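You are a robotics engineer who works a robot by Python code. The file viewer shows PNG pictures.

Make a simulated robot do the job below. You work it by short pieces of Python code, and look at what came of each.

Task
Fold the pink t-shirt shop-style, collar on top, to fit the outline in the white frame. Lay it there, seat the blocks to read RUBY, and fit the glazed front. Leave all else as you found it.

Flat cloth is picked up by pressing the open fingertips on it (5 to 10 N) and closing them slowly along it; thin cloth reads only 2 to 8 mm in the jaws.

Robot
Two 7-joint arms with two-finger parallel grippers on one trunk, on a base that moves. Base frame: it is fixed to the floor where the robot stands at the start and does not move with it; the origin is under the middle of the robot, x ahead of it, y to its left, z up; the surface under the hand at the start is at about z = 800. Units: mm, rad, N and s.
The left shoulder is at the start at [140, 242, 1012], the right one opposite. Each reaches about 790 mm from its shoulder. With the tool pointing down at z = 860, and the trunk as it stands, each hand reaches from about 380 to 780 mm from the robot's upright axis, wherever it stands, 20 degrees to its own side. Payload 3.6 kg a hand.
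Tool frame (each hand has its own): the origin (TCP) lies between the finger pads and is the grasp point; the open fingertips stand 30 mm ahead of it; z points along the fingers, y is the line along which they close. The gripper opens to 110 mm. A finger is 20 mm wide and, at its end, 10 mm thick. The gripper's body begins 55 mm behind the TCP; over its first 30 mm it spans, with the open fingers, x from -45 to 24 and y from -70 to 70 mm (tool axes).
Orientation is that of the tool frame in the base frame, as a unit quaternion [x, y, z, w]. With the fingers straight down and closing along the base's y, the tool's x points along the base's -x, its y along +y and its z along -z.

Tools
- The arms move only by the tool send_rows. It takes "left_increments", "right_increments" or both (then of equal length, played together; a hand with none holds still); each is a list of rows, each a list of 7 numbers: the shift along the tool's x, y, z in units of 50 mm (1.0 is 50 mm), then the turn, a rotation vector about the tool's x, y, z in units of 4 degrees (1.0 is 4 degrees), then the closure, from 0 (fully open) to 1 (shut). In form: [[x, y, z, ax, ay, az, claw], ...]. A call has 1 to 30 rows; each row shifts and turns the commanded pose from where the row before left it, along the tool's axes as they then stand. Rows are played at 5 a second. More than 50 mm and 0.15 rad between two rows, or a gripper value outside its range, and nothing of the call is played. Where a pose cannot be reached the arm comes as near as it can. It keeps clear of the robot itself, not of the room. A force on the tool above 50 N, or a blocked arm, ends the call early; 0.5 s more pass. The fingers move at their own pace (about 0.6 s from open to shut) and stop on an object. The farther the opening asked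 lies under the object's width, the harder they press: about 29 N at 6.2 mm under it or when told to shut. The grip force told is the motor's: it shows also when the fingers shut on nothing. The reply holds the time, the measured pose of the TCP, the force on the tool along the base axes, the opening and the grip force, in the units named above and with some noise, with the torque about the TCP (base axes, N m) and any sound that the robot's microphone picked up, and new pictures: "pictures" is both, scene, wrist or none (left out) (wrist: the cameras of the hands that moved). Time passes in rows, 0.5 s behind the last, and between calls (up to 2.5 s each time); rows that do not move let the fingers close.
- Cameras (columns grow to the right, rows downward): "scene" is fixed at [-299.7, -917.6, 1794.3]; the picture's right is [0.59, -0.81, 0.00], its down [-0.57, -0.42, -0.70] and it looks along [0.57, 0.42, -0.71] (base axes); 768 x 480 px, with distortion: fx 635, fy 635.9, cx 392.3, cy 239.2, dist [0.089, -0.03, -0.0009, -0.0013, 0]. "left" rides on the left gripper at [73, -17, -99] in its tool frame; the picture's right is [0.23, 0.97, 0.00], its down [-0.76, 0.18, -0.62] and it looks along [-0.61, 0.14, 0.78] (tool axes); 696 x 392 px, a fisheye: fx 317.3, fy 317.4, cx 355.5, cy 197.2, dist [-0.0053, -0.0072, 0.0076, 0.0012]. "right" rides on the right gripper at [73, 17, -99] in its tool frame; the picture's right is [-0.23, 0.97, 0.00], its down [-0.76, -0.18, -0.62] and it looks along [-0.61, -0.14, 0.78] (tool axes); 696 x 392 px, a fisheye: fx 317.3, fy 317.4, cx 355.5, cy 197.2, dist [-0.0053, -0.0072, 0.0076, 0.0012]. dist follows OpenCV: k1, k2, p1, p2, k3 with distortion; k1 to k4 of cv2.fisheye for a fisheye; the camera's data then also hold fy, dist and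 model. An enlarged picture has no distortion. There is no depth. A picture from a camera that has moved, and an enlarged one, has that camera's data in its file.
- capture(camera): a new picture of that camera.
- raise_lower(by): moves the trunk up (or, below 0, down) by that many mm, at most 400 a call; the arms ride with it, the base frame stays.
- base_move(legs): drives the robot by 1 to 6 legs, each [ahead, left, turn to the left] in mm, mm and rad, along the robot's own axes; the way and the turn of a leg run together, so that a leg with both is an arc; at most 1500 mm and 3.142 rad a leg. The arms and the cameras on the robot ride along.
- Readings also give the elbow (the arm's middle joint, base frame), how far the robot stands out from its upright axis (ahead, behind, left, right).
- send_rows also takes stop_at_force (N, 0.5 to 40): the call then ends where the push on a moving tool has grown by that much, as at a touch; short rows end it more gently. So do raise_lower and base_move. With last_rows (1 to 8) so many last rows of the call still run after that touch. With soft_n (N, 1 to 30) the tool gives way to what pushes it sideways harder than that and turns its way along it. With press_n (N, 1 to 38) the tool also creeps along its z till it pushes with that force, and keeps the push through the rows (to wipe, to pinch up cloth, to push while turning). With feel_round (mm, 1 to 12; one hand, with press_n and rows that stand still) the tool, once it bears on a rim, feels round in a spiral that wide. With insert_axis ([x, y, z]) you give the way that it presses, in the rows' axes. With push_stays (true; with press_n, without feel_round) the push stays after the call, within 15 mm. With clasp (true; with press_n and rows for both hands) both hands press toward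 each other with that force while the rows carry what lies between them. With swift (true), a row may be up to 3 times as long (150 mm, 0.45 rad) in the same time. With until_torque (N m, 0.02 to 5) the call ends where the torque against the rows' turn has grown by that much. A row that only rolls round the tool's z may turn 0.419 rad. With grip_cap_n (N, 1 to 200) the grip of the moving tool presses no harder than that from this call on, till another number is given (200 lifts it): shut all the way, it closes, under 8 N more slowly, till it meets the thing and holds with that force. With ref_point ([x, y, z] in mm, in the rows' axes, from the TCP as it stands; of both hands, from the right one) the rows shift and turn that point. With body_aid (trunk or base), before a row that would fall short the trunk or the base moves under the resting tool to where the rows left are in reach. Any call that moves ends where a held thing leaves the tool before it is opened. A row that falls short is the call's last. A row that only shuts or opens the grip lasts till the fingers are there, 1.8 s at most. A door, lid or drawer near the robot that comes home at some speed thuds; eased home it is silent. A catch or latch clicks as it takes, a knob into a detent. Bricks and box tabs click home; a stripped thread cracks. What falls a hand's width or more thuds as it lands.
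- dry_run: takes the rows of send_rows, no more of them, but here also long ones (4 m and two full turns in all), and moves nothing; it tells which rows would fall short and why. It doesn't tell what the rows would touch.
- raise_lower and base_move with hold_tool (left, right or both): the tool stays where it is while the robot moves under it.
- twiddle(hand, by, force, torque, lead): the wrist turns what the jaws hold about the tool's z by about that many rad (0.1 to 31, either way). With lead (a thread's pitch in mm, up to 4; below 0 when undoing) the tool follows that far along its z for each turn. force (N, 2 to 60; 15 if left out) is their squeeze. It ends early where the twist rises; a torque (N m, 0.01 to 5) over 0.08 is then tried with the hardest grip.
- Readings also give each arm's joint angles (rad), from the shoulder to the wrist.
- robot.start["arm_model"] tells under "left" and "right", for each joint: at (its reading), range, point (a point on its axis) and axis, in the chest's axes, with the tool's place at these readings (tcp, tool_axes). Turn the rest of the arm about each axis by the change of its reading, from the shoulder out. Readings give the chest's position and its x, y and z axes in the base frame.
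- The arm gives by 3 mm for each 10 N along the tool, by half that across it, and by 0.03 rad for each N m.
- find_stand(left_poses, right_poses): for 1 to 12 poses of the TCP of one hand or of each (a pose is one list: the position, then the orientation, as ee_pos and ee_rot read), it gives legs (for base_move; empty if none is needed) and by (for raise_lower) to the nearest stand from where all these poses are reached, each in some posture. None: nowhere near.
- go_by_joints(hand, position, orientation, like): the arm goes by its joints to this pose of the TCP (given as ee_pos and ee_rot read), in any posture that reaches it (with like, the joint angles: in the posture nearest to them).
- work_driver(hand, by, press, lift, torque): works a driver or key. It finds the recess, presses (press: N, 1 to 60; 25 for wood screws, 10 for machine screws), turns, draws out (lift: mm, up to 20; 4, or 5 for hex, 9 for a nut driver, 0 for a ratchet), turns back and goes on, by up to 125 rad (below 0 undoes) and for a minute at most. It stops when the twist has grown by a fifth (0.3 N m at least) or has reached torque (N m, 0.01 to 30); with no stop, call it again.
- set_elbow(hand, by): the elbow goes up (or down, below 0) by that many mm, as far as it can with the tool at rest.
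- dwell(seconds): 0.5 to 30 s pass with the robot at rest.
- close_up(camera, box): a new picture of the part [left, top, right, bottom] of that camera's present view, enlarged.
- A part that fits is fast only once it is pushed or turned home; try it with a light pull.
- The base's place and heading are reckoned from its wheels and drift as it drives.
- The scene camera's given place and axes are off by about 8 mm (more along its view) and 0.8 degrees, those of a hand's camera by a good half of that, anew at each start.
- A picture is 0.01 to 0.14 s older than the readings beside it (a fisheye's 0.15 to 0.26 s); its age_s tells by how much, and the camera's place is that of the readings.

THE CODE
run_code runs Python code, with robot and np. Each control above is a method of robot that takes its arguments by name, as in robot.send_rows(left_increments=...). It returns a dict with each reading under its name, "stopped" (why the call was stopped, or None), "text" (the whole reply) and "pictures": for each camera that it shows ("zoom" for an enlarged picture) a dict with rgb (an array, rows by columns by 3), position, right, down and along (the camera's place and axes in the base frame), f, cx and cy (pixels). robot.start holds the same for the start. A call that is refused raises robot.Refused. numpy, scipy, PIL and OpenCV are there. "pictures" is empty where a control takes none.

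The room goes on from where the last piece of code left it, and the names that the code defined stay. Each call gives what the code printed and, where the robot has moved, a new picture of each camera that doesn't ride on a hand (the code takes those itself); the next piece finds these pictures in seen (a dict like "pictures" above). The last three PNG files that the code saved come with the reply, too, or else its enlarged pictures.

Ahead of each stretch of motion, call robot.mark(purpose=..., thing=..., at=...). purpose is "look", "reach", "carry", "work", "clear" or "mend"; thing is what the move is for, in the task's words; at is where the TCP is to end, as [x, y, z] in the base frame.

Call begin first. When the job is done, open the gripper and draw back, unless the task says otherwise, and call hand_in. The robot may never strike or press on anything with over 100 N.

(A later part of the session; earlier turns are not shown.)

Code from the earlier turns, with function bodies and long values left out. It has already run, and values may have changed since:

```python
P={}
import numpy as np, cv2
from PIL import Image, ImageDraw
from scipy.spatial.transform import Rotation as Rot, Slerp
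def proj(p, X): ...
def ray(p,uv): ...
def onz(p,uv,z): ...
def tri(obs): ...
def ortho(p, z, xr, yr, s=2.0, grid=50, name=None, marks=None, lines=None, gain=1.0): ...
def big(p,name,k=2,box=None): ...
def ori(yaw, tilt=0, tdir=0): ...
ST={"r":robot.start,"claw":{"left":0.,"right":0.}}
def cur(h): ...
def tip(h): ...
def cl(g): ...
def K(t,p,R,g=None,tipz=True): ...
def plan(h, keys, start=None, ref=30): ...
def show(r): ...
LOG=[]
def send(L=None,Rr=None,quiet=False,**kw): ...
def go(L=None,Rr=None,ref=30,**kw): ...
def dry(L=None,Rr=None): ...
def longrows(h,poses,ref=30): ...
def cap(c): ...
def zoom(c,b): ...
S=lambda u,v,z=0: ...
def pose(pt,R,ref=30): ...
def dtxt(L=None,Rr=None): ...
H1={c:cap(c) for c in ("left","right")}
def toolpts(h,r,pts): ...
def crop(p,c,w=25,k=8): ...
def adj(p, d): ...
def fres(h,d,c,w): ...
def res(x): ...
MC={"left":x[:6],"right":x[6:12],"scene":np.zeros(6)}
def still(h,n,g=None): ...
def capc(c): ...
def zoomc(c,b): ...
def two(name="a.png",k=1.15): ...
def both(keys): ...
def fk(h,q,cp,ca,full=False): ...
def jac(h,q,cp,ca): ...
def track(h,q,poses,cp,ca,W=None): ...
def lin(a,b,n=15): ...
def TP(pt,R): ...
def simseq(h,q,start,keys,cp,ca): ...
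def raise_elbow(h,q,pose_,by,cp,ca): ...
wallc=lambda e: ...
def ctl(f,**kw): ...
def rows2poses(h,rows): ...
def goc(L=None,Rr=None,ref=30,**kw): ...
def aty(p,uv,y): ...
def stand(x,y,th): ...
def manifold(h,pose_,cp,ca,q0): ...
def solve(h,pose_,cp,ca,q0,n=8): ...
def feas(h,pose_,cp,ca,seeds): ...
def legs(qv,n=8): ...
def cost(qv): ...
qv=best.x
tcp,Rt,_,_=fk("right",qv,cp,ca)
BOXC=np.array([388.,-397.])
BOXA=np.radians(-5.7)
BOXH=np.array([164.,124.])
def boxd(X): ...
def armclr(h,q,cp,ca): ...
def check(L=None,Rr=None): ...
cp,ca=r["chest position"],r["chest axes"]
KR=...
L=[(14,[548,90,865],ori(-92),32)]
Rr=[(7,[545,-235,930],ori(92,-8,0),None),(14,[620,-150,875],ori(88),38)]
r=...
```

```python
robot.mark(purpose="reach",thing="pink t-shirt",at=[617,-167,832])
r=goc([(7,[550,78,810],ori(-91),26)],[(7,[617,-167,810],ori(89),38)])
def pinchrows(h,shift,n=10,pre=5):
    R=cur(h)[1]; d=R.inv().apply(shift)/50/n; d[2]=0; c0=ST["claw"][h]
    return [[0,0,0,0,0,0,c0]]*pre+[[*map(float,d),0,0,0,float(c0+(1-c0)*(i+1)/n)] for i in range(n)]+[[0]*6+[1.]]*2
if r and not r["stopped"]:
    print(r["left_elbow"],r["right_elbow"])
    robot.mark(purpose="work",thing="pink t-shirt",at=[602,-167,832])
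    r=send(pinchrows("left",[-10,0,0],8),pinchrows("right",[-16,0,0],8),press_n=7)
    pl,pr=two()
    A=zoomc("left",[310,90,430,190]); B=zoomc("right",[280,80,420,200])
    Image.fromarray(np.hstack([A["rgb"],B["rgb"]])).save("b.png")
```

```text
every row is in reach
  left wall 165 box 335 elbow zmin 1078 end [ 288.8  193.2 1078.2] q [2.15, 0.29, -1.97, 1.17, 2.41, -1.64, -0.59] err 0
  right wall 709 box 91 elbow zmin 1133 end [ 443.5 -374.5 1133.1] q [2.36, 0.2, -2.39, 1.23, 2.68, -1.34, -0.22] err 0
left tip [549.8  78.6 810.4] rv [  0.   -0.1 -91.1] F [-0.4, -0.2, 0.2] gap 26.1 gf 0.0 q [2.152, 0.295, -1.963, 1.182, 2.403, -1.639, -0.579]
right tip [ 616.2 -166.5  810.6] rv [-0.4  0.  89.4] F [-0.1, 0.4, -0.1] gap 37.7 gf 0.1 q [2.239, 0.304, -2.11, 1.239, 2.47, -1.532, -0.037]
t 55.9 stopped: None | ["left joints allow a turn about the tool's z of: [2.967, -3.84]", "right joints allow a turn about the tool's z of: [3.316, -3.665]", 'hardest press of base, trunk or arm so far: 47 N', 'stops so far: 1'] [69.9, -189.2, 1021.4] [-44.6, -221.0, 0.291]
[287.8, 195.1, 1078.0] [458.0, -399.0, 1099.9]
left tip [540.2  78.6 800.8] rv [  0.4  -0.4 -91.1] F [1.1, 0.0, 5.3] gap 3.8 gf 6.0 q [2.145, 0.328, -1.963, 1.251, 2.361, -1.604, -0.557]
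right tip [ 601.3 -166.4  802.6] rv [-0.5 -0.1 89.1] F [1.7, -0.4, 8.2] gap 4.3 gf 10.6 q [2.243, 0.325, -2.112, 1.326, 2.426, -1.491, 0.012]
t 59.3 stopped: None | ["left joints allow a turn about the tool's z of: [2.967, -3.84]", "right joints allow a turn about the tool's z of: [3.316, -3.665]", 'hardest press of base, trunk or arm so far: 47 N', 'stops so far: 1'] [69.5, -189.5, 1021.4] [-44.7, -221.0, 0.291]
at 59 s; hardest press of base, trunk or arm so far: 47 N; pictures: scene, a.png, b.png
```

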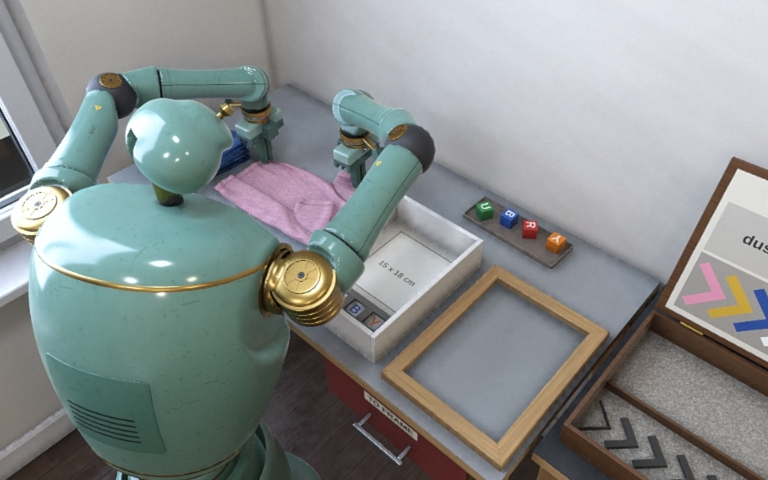

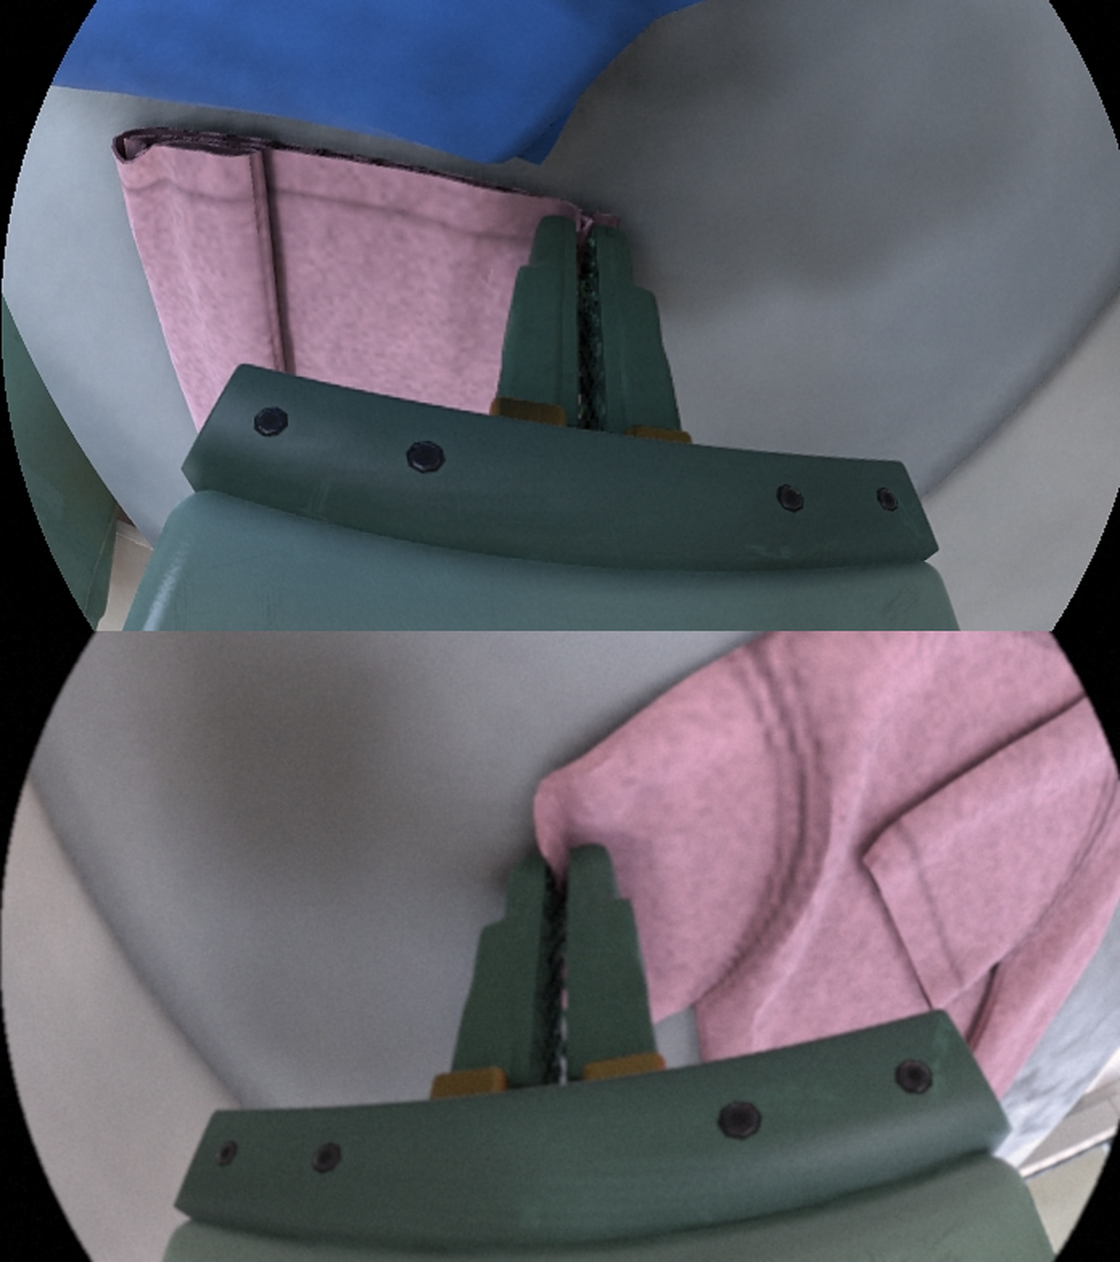

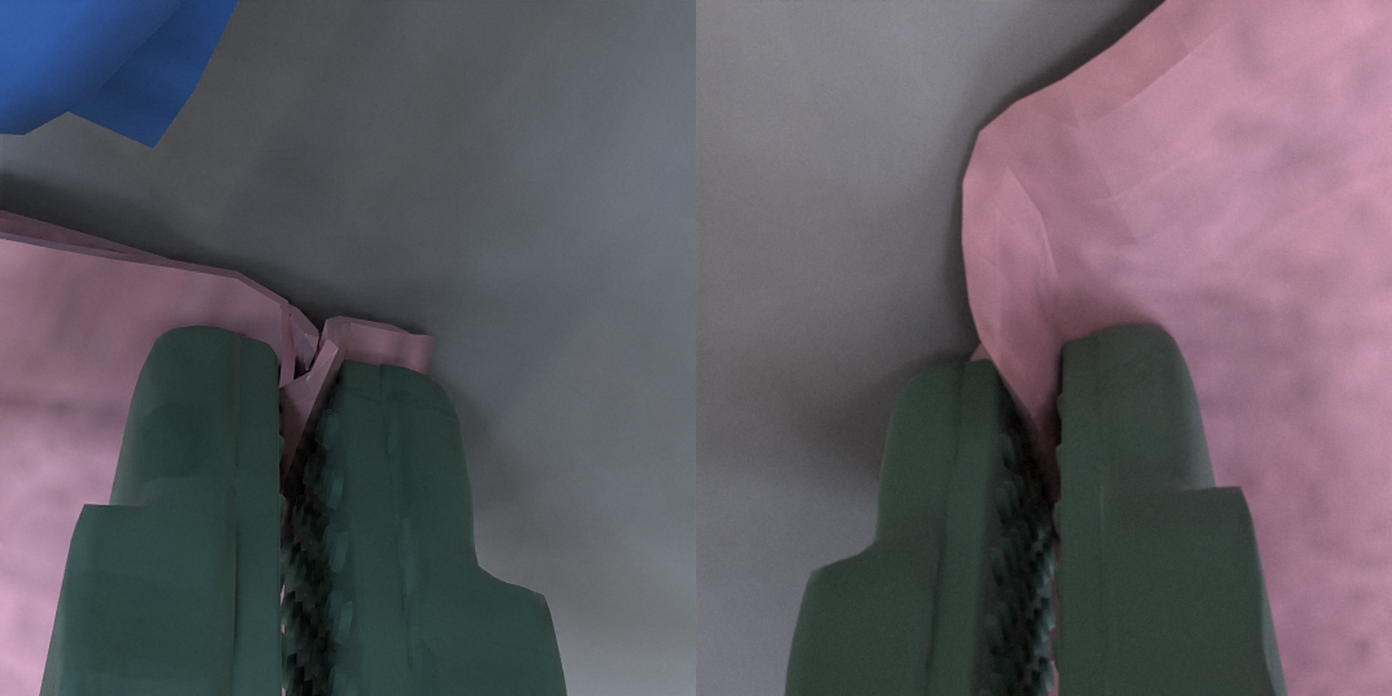

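```python
robot.mark(purpose="work",thing="pink t-shirt",at=[410,-167,848])
L=[(5,[534,78,817],ori(-91,3,0)),(10,[510,78,831],ori(-91,12,0)),(14,[489,78,825],ori(-91,20,0)),(19,[477,78,813],ori(-91,26,0))]
Rr=[(5,[577,-167,852],ori(89,3,0)),(10,[510,-167,884],ori(89,12,0)),(14,[456,-167,860],ori(89,20,0)),(19,[422,-167,821],ori(89,26,0))]
r=goc(L,Rr)
if r:
    print(r["left_elbow"],r["right_elbow"],wallc(r["left_elbow"]))
    pl,pr=two()
    a=ortho(pl,808,(330,620),(-60,160),2.8); b=ortho(pr,808,(330,620),(-290,-30),2.8)
    Image.fromarray(np.hstack([a,b])).save("c.png")
    big(zoom("scene",[195,130,395,270]),"b.png",1.6)
```

```text
every row is in reach
  left wall 78 box 313 elbow zmin 1076 end [ 201.   290.1 1092.3] q [2.26, 0.7, -2.01, 2.04, 1.63, -1.23, -0.1] err 0
  right wall 717 box 88 elbow zmin 1103 end [ 390.  -367.5 1217.3] q [2.67, 0.14, -2.21, 2.29, 1.83, -1.21, 1.09] err 0
left tip [476.9  78.1 810.3] rv [ 20.4 -19.8 -89.4] F [0.1, 0.0, 1.0] gap 3.5 gf 5.2 q [2.271, 0.696, -2.016, 2.046, 1.637, -1.23, -0.098]
right tip [ 420.9 -167.4  818.4] rv [-19.8 -20.2  87.3] F [0.2, 0.1, 0.3] gap 4.1 gf 10.0 q [2.611, 0.183, -2.161, 2.299, 1.84, -1.3, 1.122]
t 63.8 stopped: None | ["left joints allow a turn about the tool's z of: [2.793, -2.967]", "right joints allow a turn about the tool's z of: [2.094, -4.363]", 'hardest press of base, trunk or arm so far: 47 N', 'stops so far: 1'] [70.7, -188.9, 1020.1] [-44.6, -221.0, 0.291]
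[203.1, 290.1, 1091.9] [404.1, -376.1, 1201.8] 77.88999999999999
at 64 s; hardest press of base, trunk or arm so far: 47 N; pictures: scene, a.png, c.png, b.png
```

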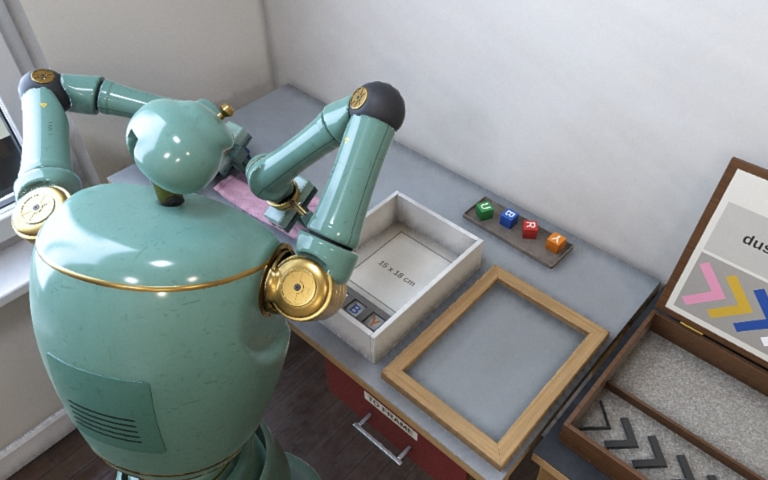

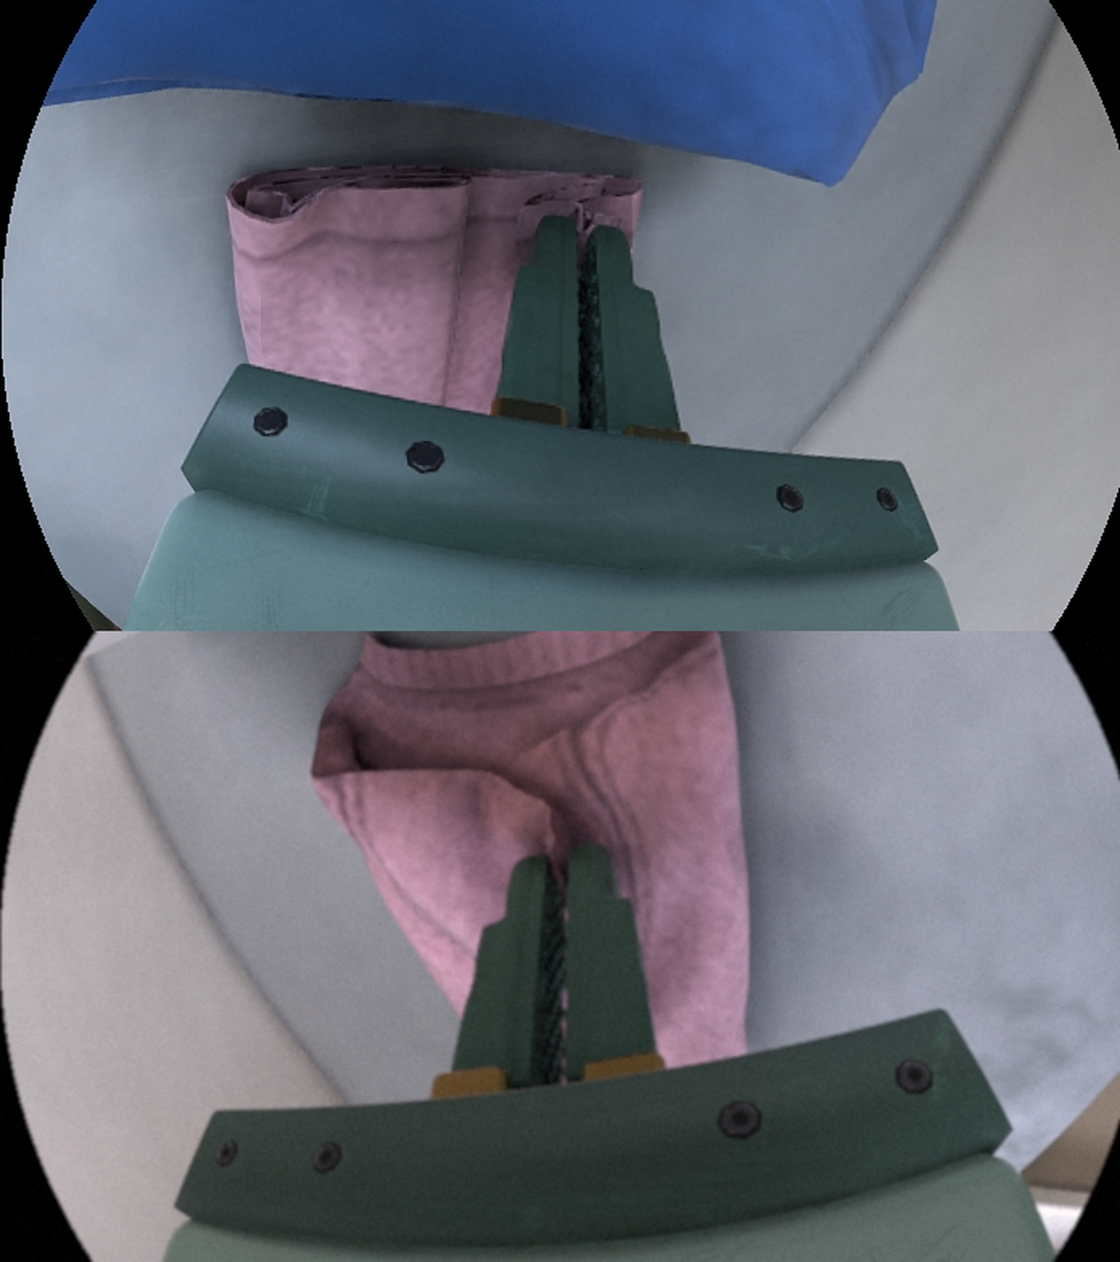

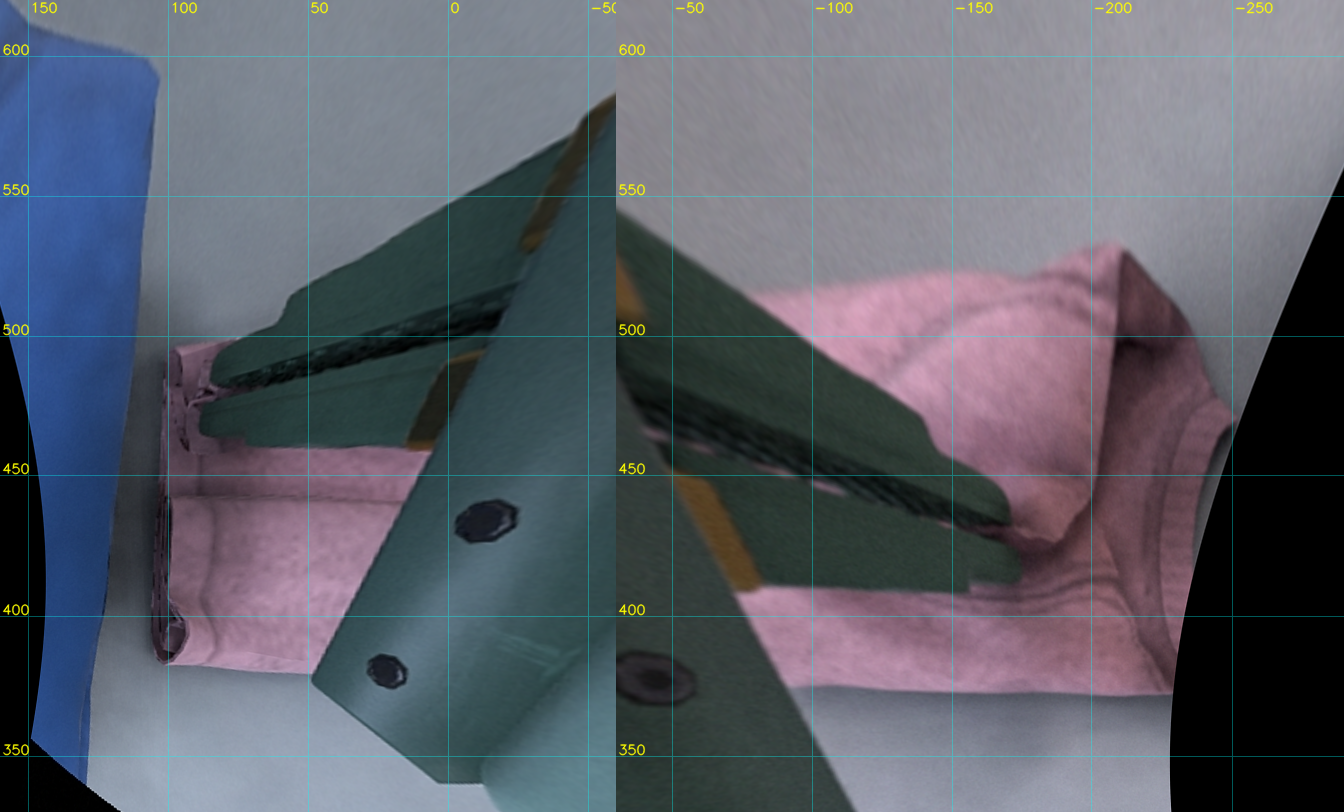

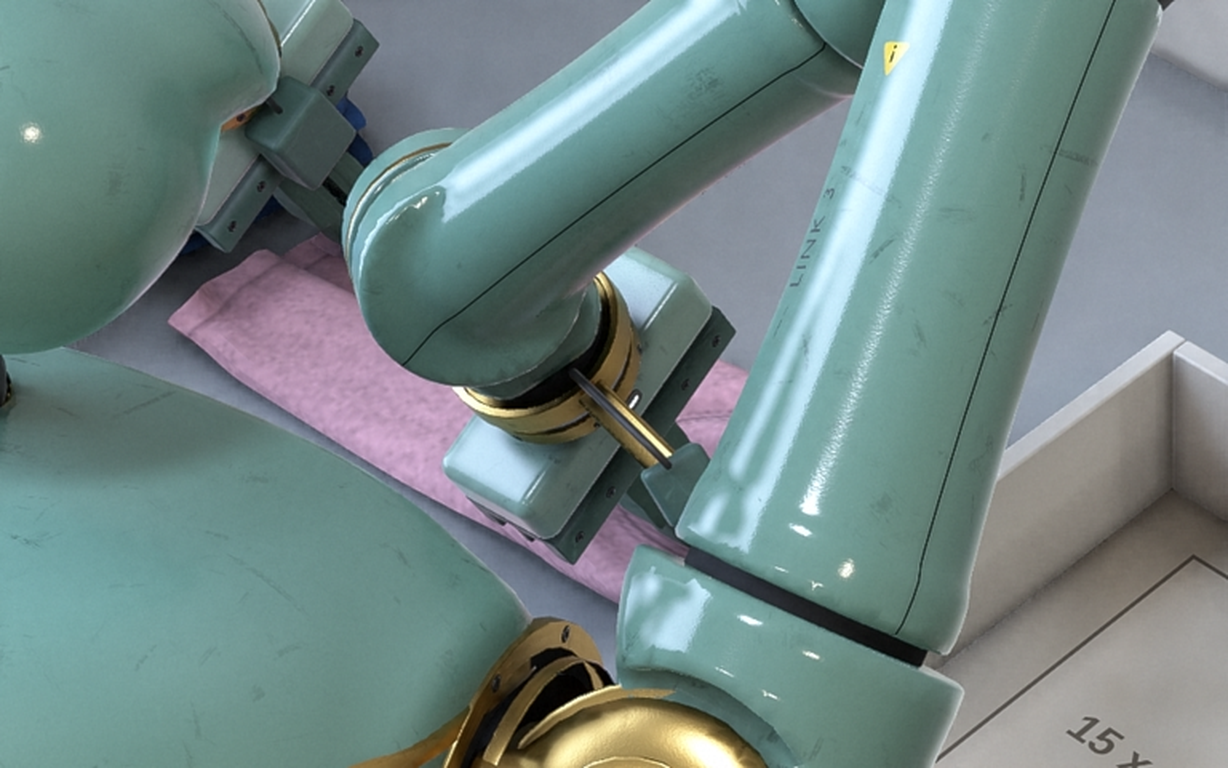

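```python
A=zoomc("left",[300,85,420,175]); B=zoomc("right",[180,0,400,200])
Image.fromarray(np.hstack([A["rgb"],B["rgb"]])).save("b.png")
for z in (810,820,830): print(z,onz(pr,(312/1.61,(775-631)/1.61),z),onz(pr,(322/1.61,(712-631)/1.61),z),onz(pr,(420/1.61,(950-631)/1.61),z))
print(onz(pr,(740/1.61,(760-631)/1.61),807),onz(pr,(748/1.61,(950-631)/1.61),807))
```

```text
810 [ 526.8 -212.1  810. ] [ 503.7 -233.9  810. ] [ 513.2 -124.   810. ]
820 [ 510.7 -214.6  820. ] [ 489.7 -234.4  820. ] [ 498.3 -134.5  820. ]
830 [ 494.7 -217.1  830. ] [ 475.8 -235.   830. ] [ 483.5 -145.   830. ]
[ 371.7 -197.9  807. ] [ 373.5 -139.5  807. ]
at 64 s; hardest press of base, trunk or arm so far: 47 N; pictures: b.png
```

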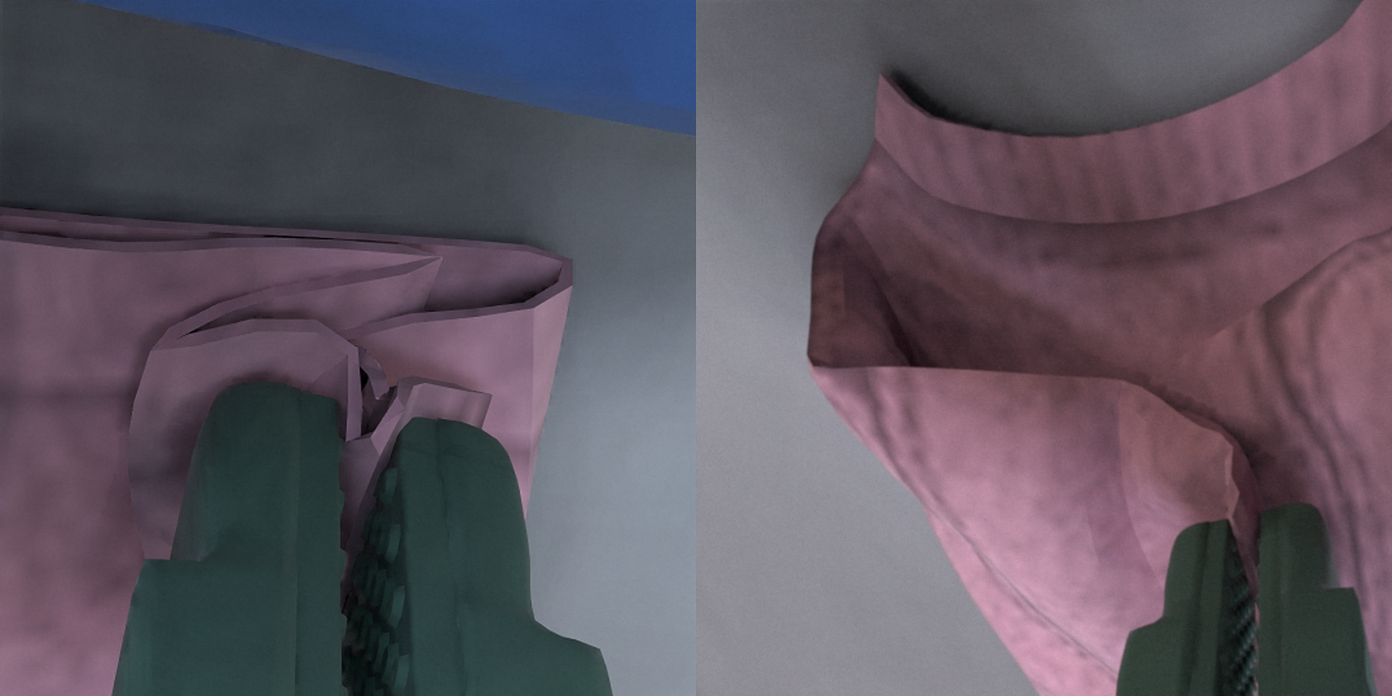

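```python
robot.mark(purpose="mend",thing="pink t-shirt",at=[449,78,841])
L=[(4,[493,78,832],ori(-91,24,0)),(7,[508,78,844],ori(-91,24,0)),(11,[482,78,840],ori(-91,28,0)),(16,[464,78,817],ori(-91,30,0))]
r=goc(L,None)
if r:
    print(r["left_elbow"],wallc(r["left_elbow"]))
    A=zoomc("left",[300,85,440,175]); pl=capc("left")
    Image.fromarray(np.hstack([A["rgb"],ortho(pl,808,(330,562),(-60,160),3.0)])).save("b.png")
```

```text
every row is in reach
  left wall 69 box 309 elbow zmin 1091 end [ 188.5  300.5 1091. ] q [2.28, 0.75, -2.02, 2.16, 1.51, -1.23, 0.0] err 0
left tip [464.3  78.3 817.4] rv [ 23.7 -23.3 -88.9] F [-0.3, -0.1, 0.3] gap 3.5 gf 4.3 q [2.271, 0.757, -2.007, 2.157, 1.515, -1.237, -0.002]
right tip [ 420.8 -167.1  818.6] rv [-19.7 -20.2  87.4] F [0.0, 0.2, -0.1] gap 4.1 gf 10.0 q [2.611, 0.183, -2.159, 2.299, 1.841, -1.3, 1.121]
t 67.2 stopped: None | ["left joints allow a turn about the tool's z of: [2.967, -2.967]", 'hardest press of base, trunk or arm so far: 47 N', 'stops so far: 1'] [70.6, -188.8, 1020.1] [-44.6, -221.0, 0.291]
[188.0, 302.1, 1087.9] 67.39999999999998
at 67 s; hardest press of base, trunk or arm so far: 47 N; pictures: scene, b.png
```

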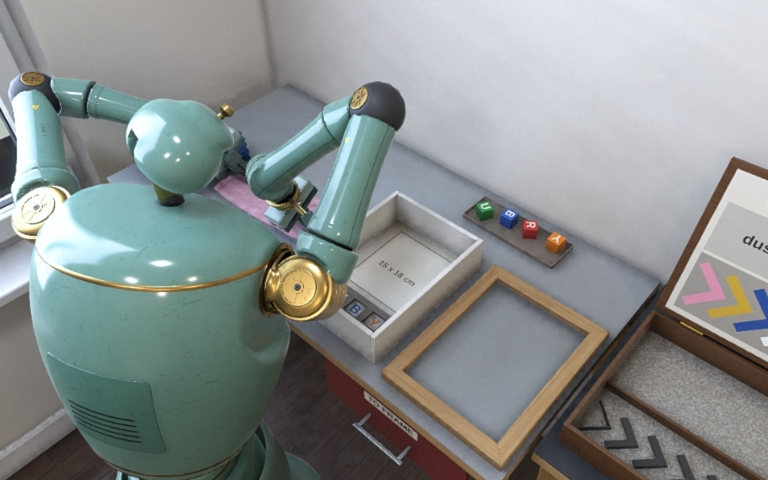

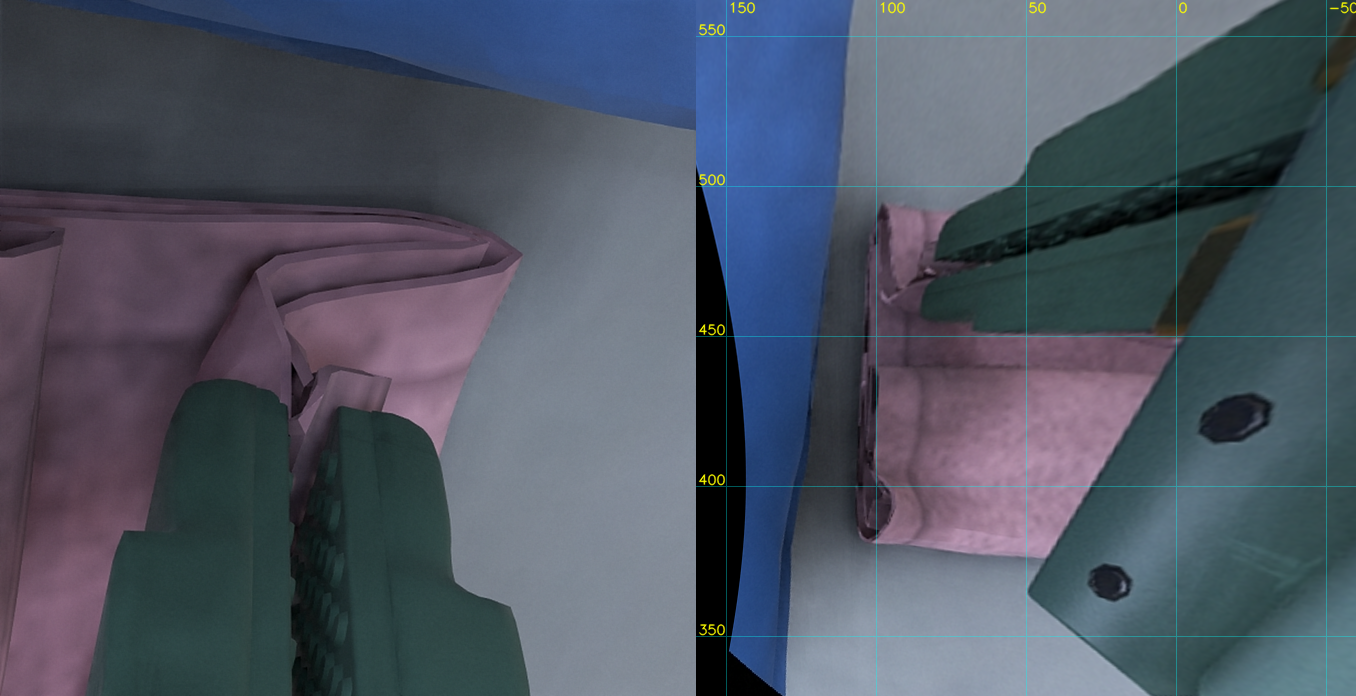

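```python
robot.mark(purpose="clear",thing="pink t-shirt",at=[400,-170,930])
L=[(2,[459,78,814],ori(-91,26,0),0),(5,[452,78,815],ori(-91,16,0),16),(11,[415,77,816],ori(-91,4,0),16),(14,[408,72,845],ori(-91),22),(19,[425,55,900],ori(-91),40)]
Rr=[(2,[415,-167,819],ori(89,24,0),0),(5,[408,-167,820],ori(89,16,0),16),(11,[370,-167,821],ori(89,4,0),16),(14,[366,-168,850],ori(89),22),(19,[420,-185,915],ori(89),30)]
r=goc(L,Rr)
if r:
    print(r["left_elbow"],wallc(r["left_elbow"]),r["right_elbow"])
    pl,pr=two()
    a=ortho(pl,808,(330,620),(-100,160),2.8); b=ortho(pr,808,(330,620),(-290,-30),2.8)
    Image.fromarray(np.hstack([a,b])).save("c.png")
    big(zoom("scene",[195,130,395,270]),"b.png",1.6)
```

```text
every row is in reach
  left wall 69 box 310 elbow zmin 1089 end [ 211.8  246.5 1161.6] q [2.5, 0.53, -2.0, 1.8, 2.54, -1.65, -0.27] err 0
  right wall 725 box 88 elbow zmin 1177 end [ 405.2 -467.3 1197.4] q [2.64, 0.48, -1.98, 2.02, 2.6, -1.54, 0.5] err 0
left tip [424.5  54.6 899.5] rv [  0.   -0.3 -90.6] F [-0.9, 0.0, -0.1] gap 40.0 gf 0.1 q [2.505, 0.536, -1.998, 1.806, 2.538, -1.641, -0.267]
right tip [ 420.2 -185.5  915.1] rv [ 0.1  0.1 89.1] F [0.1, 0.2, 0.2] gap 30.2 gf 0.1 q [2.627, 0.485, -1.974, 2.016, 2.597, -1.553, 0.511]
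t 71.4 stopped: None | ["left joints allow a turn about the tool's z of: [3.665, -3.665]", "right joints allow a turn about the tool's z of: [2.793, -4.363]", 'hardest press of base, trunk or arm so far: 47 N', 'stops so far: 1'] [70.3, -189.1, 1021.2] [-44.7, -221.0, 0.291]
[211.1, 247.0, 1163.2] 120.19 [405.9, -467.8, 1196.2]
at 71 s; hardest press of base, trunk or arm so far: 47 N; pictures: scene, a.png, c.png, b.png
```

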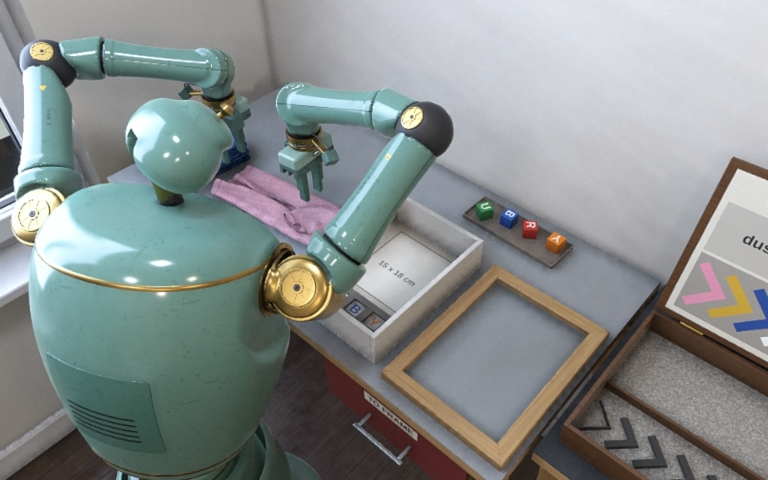

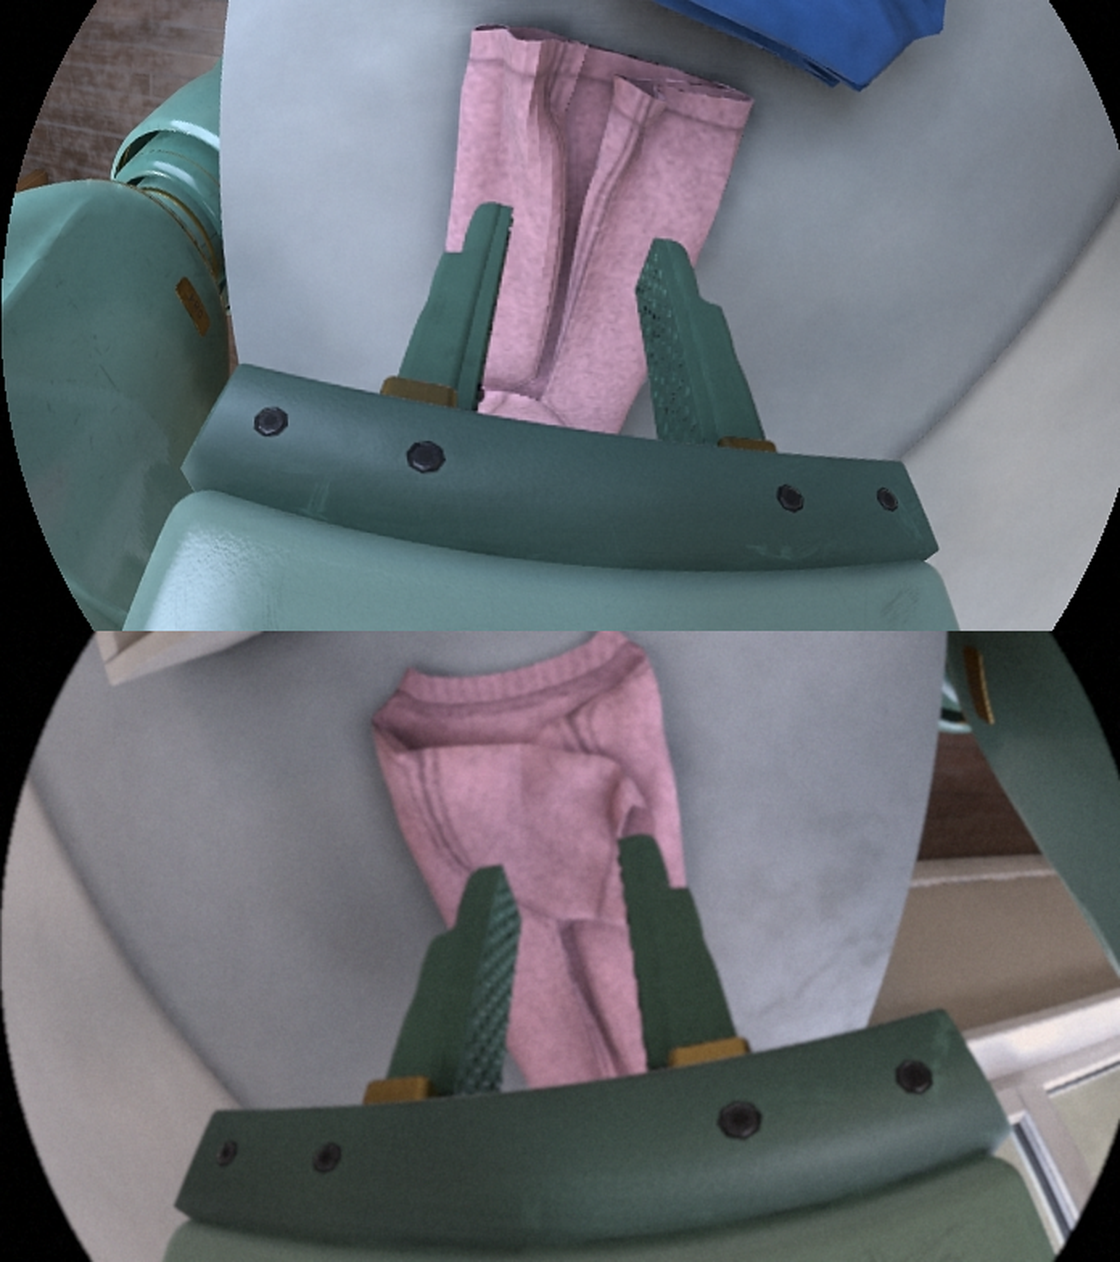

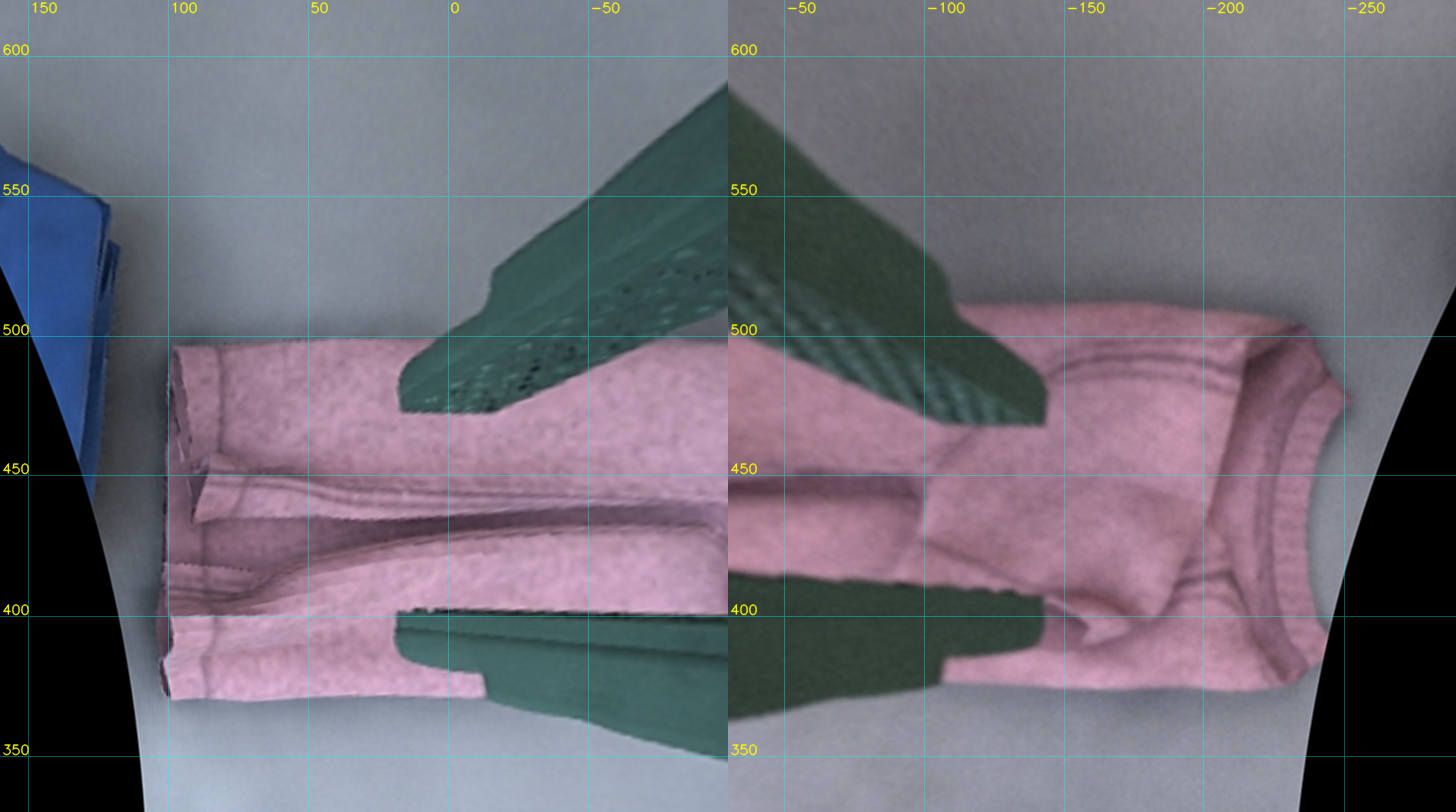

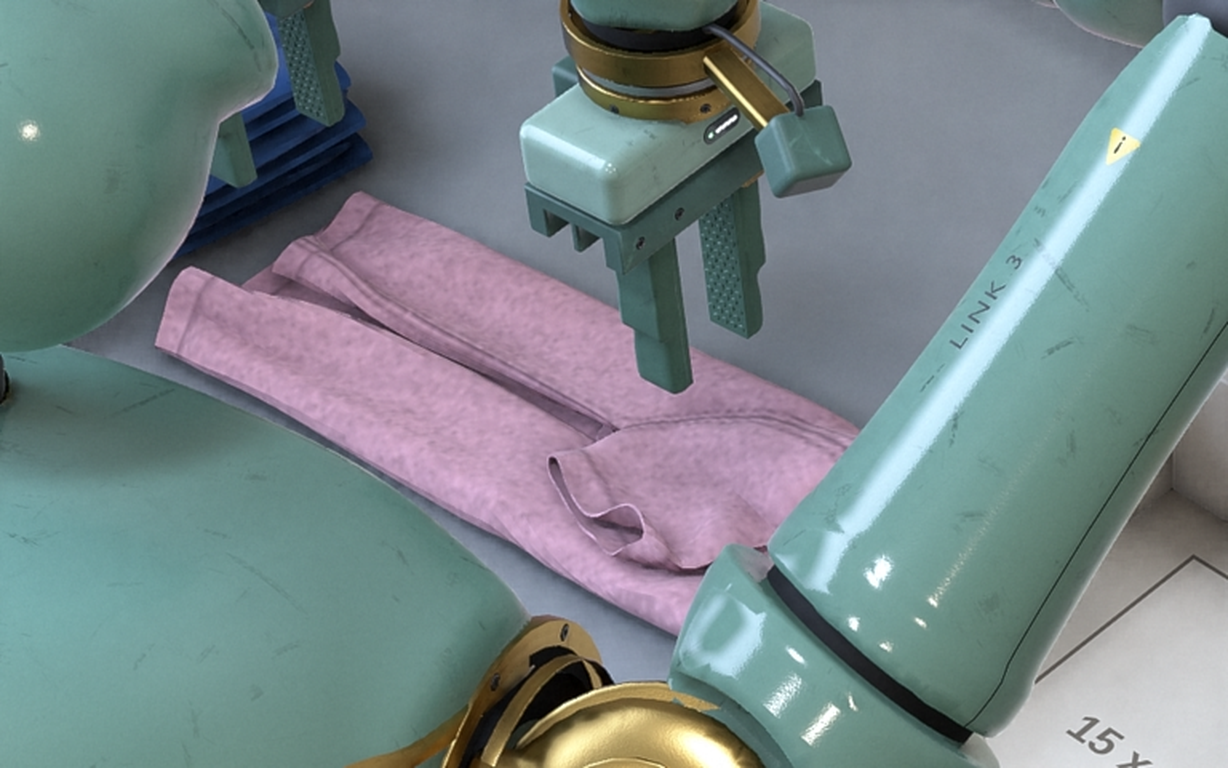

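```python
def ori2(yaw,tx=0,ty=0):
    # fingers lean toward +x by tx and toward +y by ty (deg)
    return Rot.from_euler("x",ty,degrees=True)*Rot.from_euler("y",-tx,degrees=True)*ori(yaw)
print(ori2(0,10,20).apply([0,0,1]))
for tl,tr in [(0,0),(12,0),(20,0),(12,-8),(20,-8),(28,0)]:
    ys=[(40,880),(83,830),(83,803),(40,870),(-80,880),(-225,822),(-225,880),(-100,880),(-100,805),(-100,990)]
    Lp=[([360,40,900],ori2(-40,tl))]+[([392,y,z],ori2(0,tl)) for y,z in ys]
    Rp=[([520,-120,915],ori2(150,tr))]+[([478,y,z],ori2(180,tr)) for y,z in ys]
    print(tl,tr,"L near:",dtxt(longrows("left",Lp),longrows("right",Rp)))
for tl,tr in [(-12,12),(-5,20),(-15,20)]:
    ys=[(40,880),(83,830),(83,803),(40,870),(-80,880),(-225,822)]
    Lp=[([500,50,900],ori2(-150,tl))]+[([478,y,z],ori2(-180,tl)) for y,z in ys]
    Rp=[([390,-120,915],ori2(30,tr))]+[([392,y,z],ori2(0,tr)) for y,z in ys]
    print(tl,tr,"L far:",dtxt(longrows("left",Lp),longrows("right",Rp)))
```

```text
[ 0.2  0.3 -0.9]
0 0 L near: left hand would fall short: row 2, 3, 4, 5 (row 2: the arm would meet the other arm; short by 3.0 mm and 0.07 rad || right hand would fall short: row 3, 4, 5 (row 3: joint 2 at its end ; short by 7.0 mm and 0.0 rad
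12 0 L near: right hand would fall short: row 3, 4 (row 3: joint 2 at its end ; short by 7.0 mm and 0.0 rad
20 0 L near: right hand would fall short: row 3, 4 (row 3: joint 2 at its end ; short by 7.0 mm and 0.0 rad
12 -8 L near: right hand would fall short: row 3, 4 (row 3: joint 2 at its end ; short by 28.0 mm and 0.0 rad
20 -8 L near: right hand would fall short: row 3, 4 (row 3: joint 2 at its end ; short by 28.0 mm and 0.0 rad
28 0 L near: right hand would fall short: row 3, 4 (row 3: joint 2 at its end ; short by 7.0 mm and 0.0 rad
-12 12 L far: every row is in reach
-5 20 L far: every row is in reach
-15 20 L far: left hand would fall short: row 7 (row 7: joint 2 at its end ; short by 5.0 mm and 0.0 rad; no clear posture reaches the last pose from here; it does with the base 0.0 mm ahead and -100.0 to the left; it does with the tool turned by [-0.244, 0.0, 0.07] rad about the base axes
at 71 s; hardest press of base, trunk or arm so far: 47 N; pictures: scene
```

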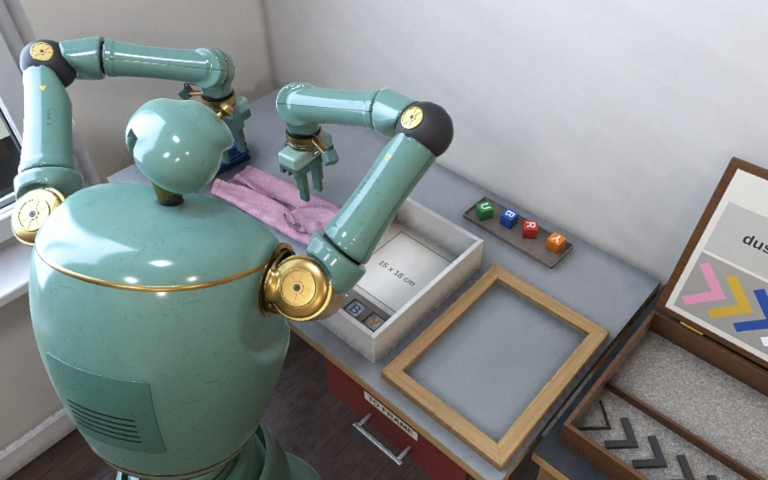

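```python
def relcam(h):
    p=P[h]; r=robot.start; R=Rot.from_quat(r[h+"_ee_rot"]); return R.inv().apply(np.array(p["position"])-r[h+"_ee_pos"]),R.inv().apply([p["right"],p["down"],p["along"]])
def camat(h,r):
    t,A=relcam(h); R=Rot.from_quat(r[h+"_ee_rot"]); o=dict(P[h]); o["position"]=np.array(r[h+"_ee_pos"])+R.apply(t); o["right"],o["down"],o["along"]=R.apply(A); return adj(o,MC[h])
for i,r in enumerate(LOG): print(i,r["t"],r["left_ee_pos"])
byt=lambda t:min(LOG,key=lambda r:abs(r["t"]-t))
k=1.61
obs=[(camat("left",byt(54.0)),(520/k,113/k)),(camat("left",byt(59.3)),(537/k,162/k)),(camat("left",byt(63.8)),(832/k,186/k)),(camat("left",byt(71.4)),(860/k,89/k))]
print(tri(obs))
obs=[(camat("left",byt(54.0)),(628/k,9/k)),(camat("left",byt(63.8)),(922/k,72/k)),(camat("left",byt(71.4)),(941/k,30/k))]
print(tri(obs))
obs=[(camat("left",byt(33.2)),(985/k,254/k)),(adj(H1["left"],MC["left"]),(430/2,97/2))]
print(tri(obs))
big(zoom("scene",[190,100,290,190]),"b.png",1.4)
big(zoomc("left",[400,0,620,110]),"a.png",1.4)
```

```text
0 4.8 [589.4, 93.1, 900.8]
1 6.6 [587.5, 87.1, 843.1]
2 8.1 [587.5, 87.1, 832.0]
3 13.3 [586.8, 86.3, 832.0]
4 18.3 [703.8, 80.5, 1105.2]
5 23.3 [552.5, 72.7, 985.4]
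6 26.5 [554.0, 70.8, 985.4]
7 28.6 [553.6, 71.1, 984.9]
8 33.2 [385.9, 96.2, 843.1]
9 42.9 [506.0, 61.6, 934.0]
10 44.6 [445.8, 56.8, 934.2]
11 49.0 [445.8, 57.3, 933.7]
12 52.3 [548.3, 89.9, 895.7]
13 54.0 [548.3, 89.3, 894.9]
14 55.9 [549.8, 78.6, 840.4]
15 59.3 [539.9, 78.6, 830.8]
16 63.8 [463.9, 78.0, 837.4]
17 67.2 [449.3, 78.3, 843.4]
18 71.4 [424.4, 54.7, 929.5]
(array([523.2, 122.3, 848.2]), [1.3, 0.3, 1.2, 1.9])
(array([547.8, 160.7, 848.3]), [2.1, 0.6, 1.5])
(array([512.2, 133.7, 854. ]), [0.6, 0.6])
at 71 s; hardest press of base, trunk or arm so far: 47 N; pictures: b.png, a.png
```

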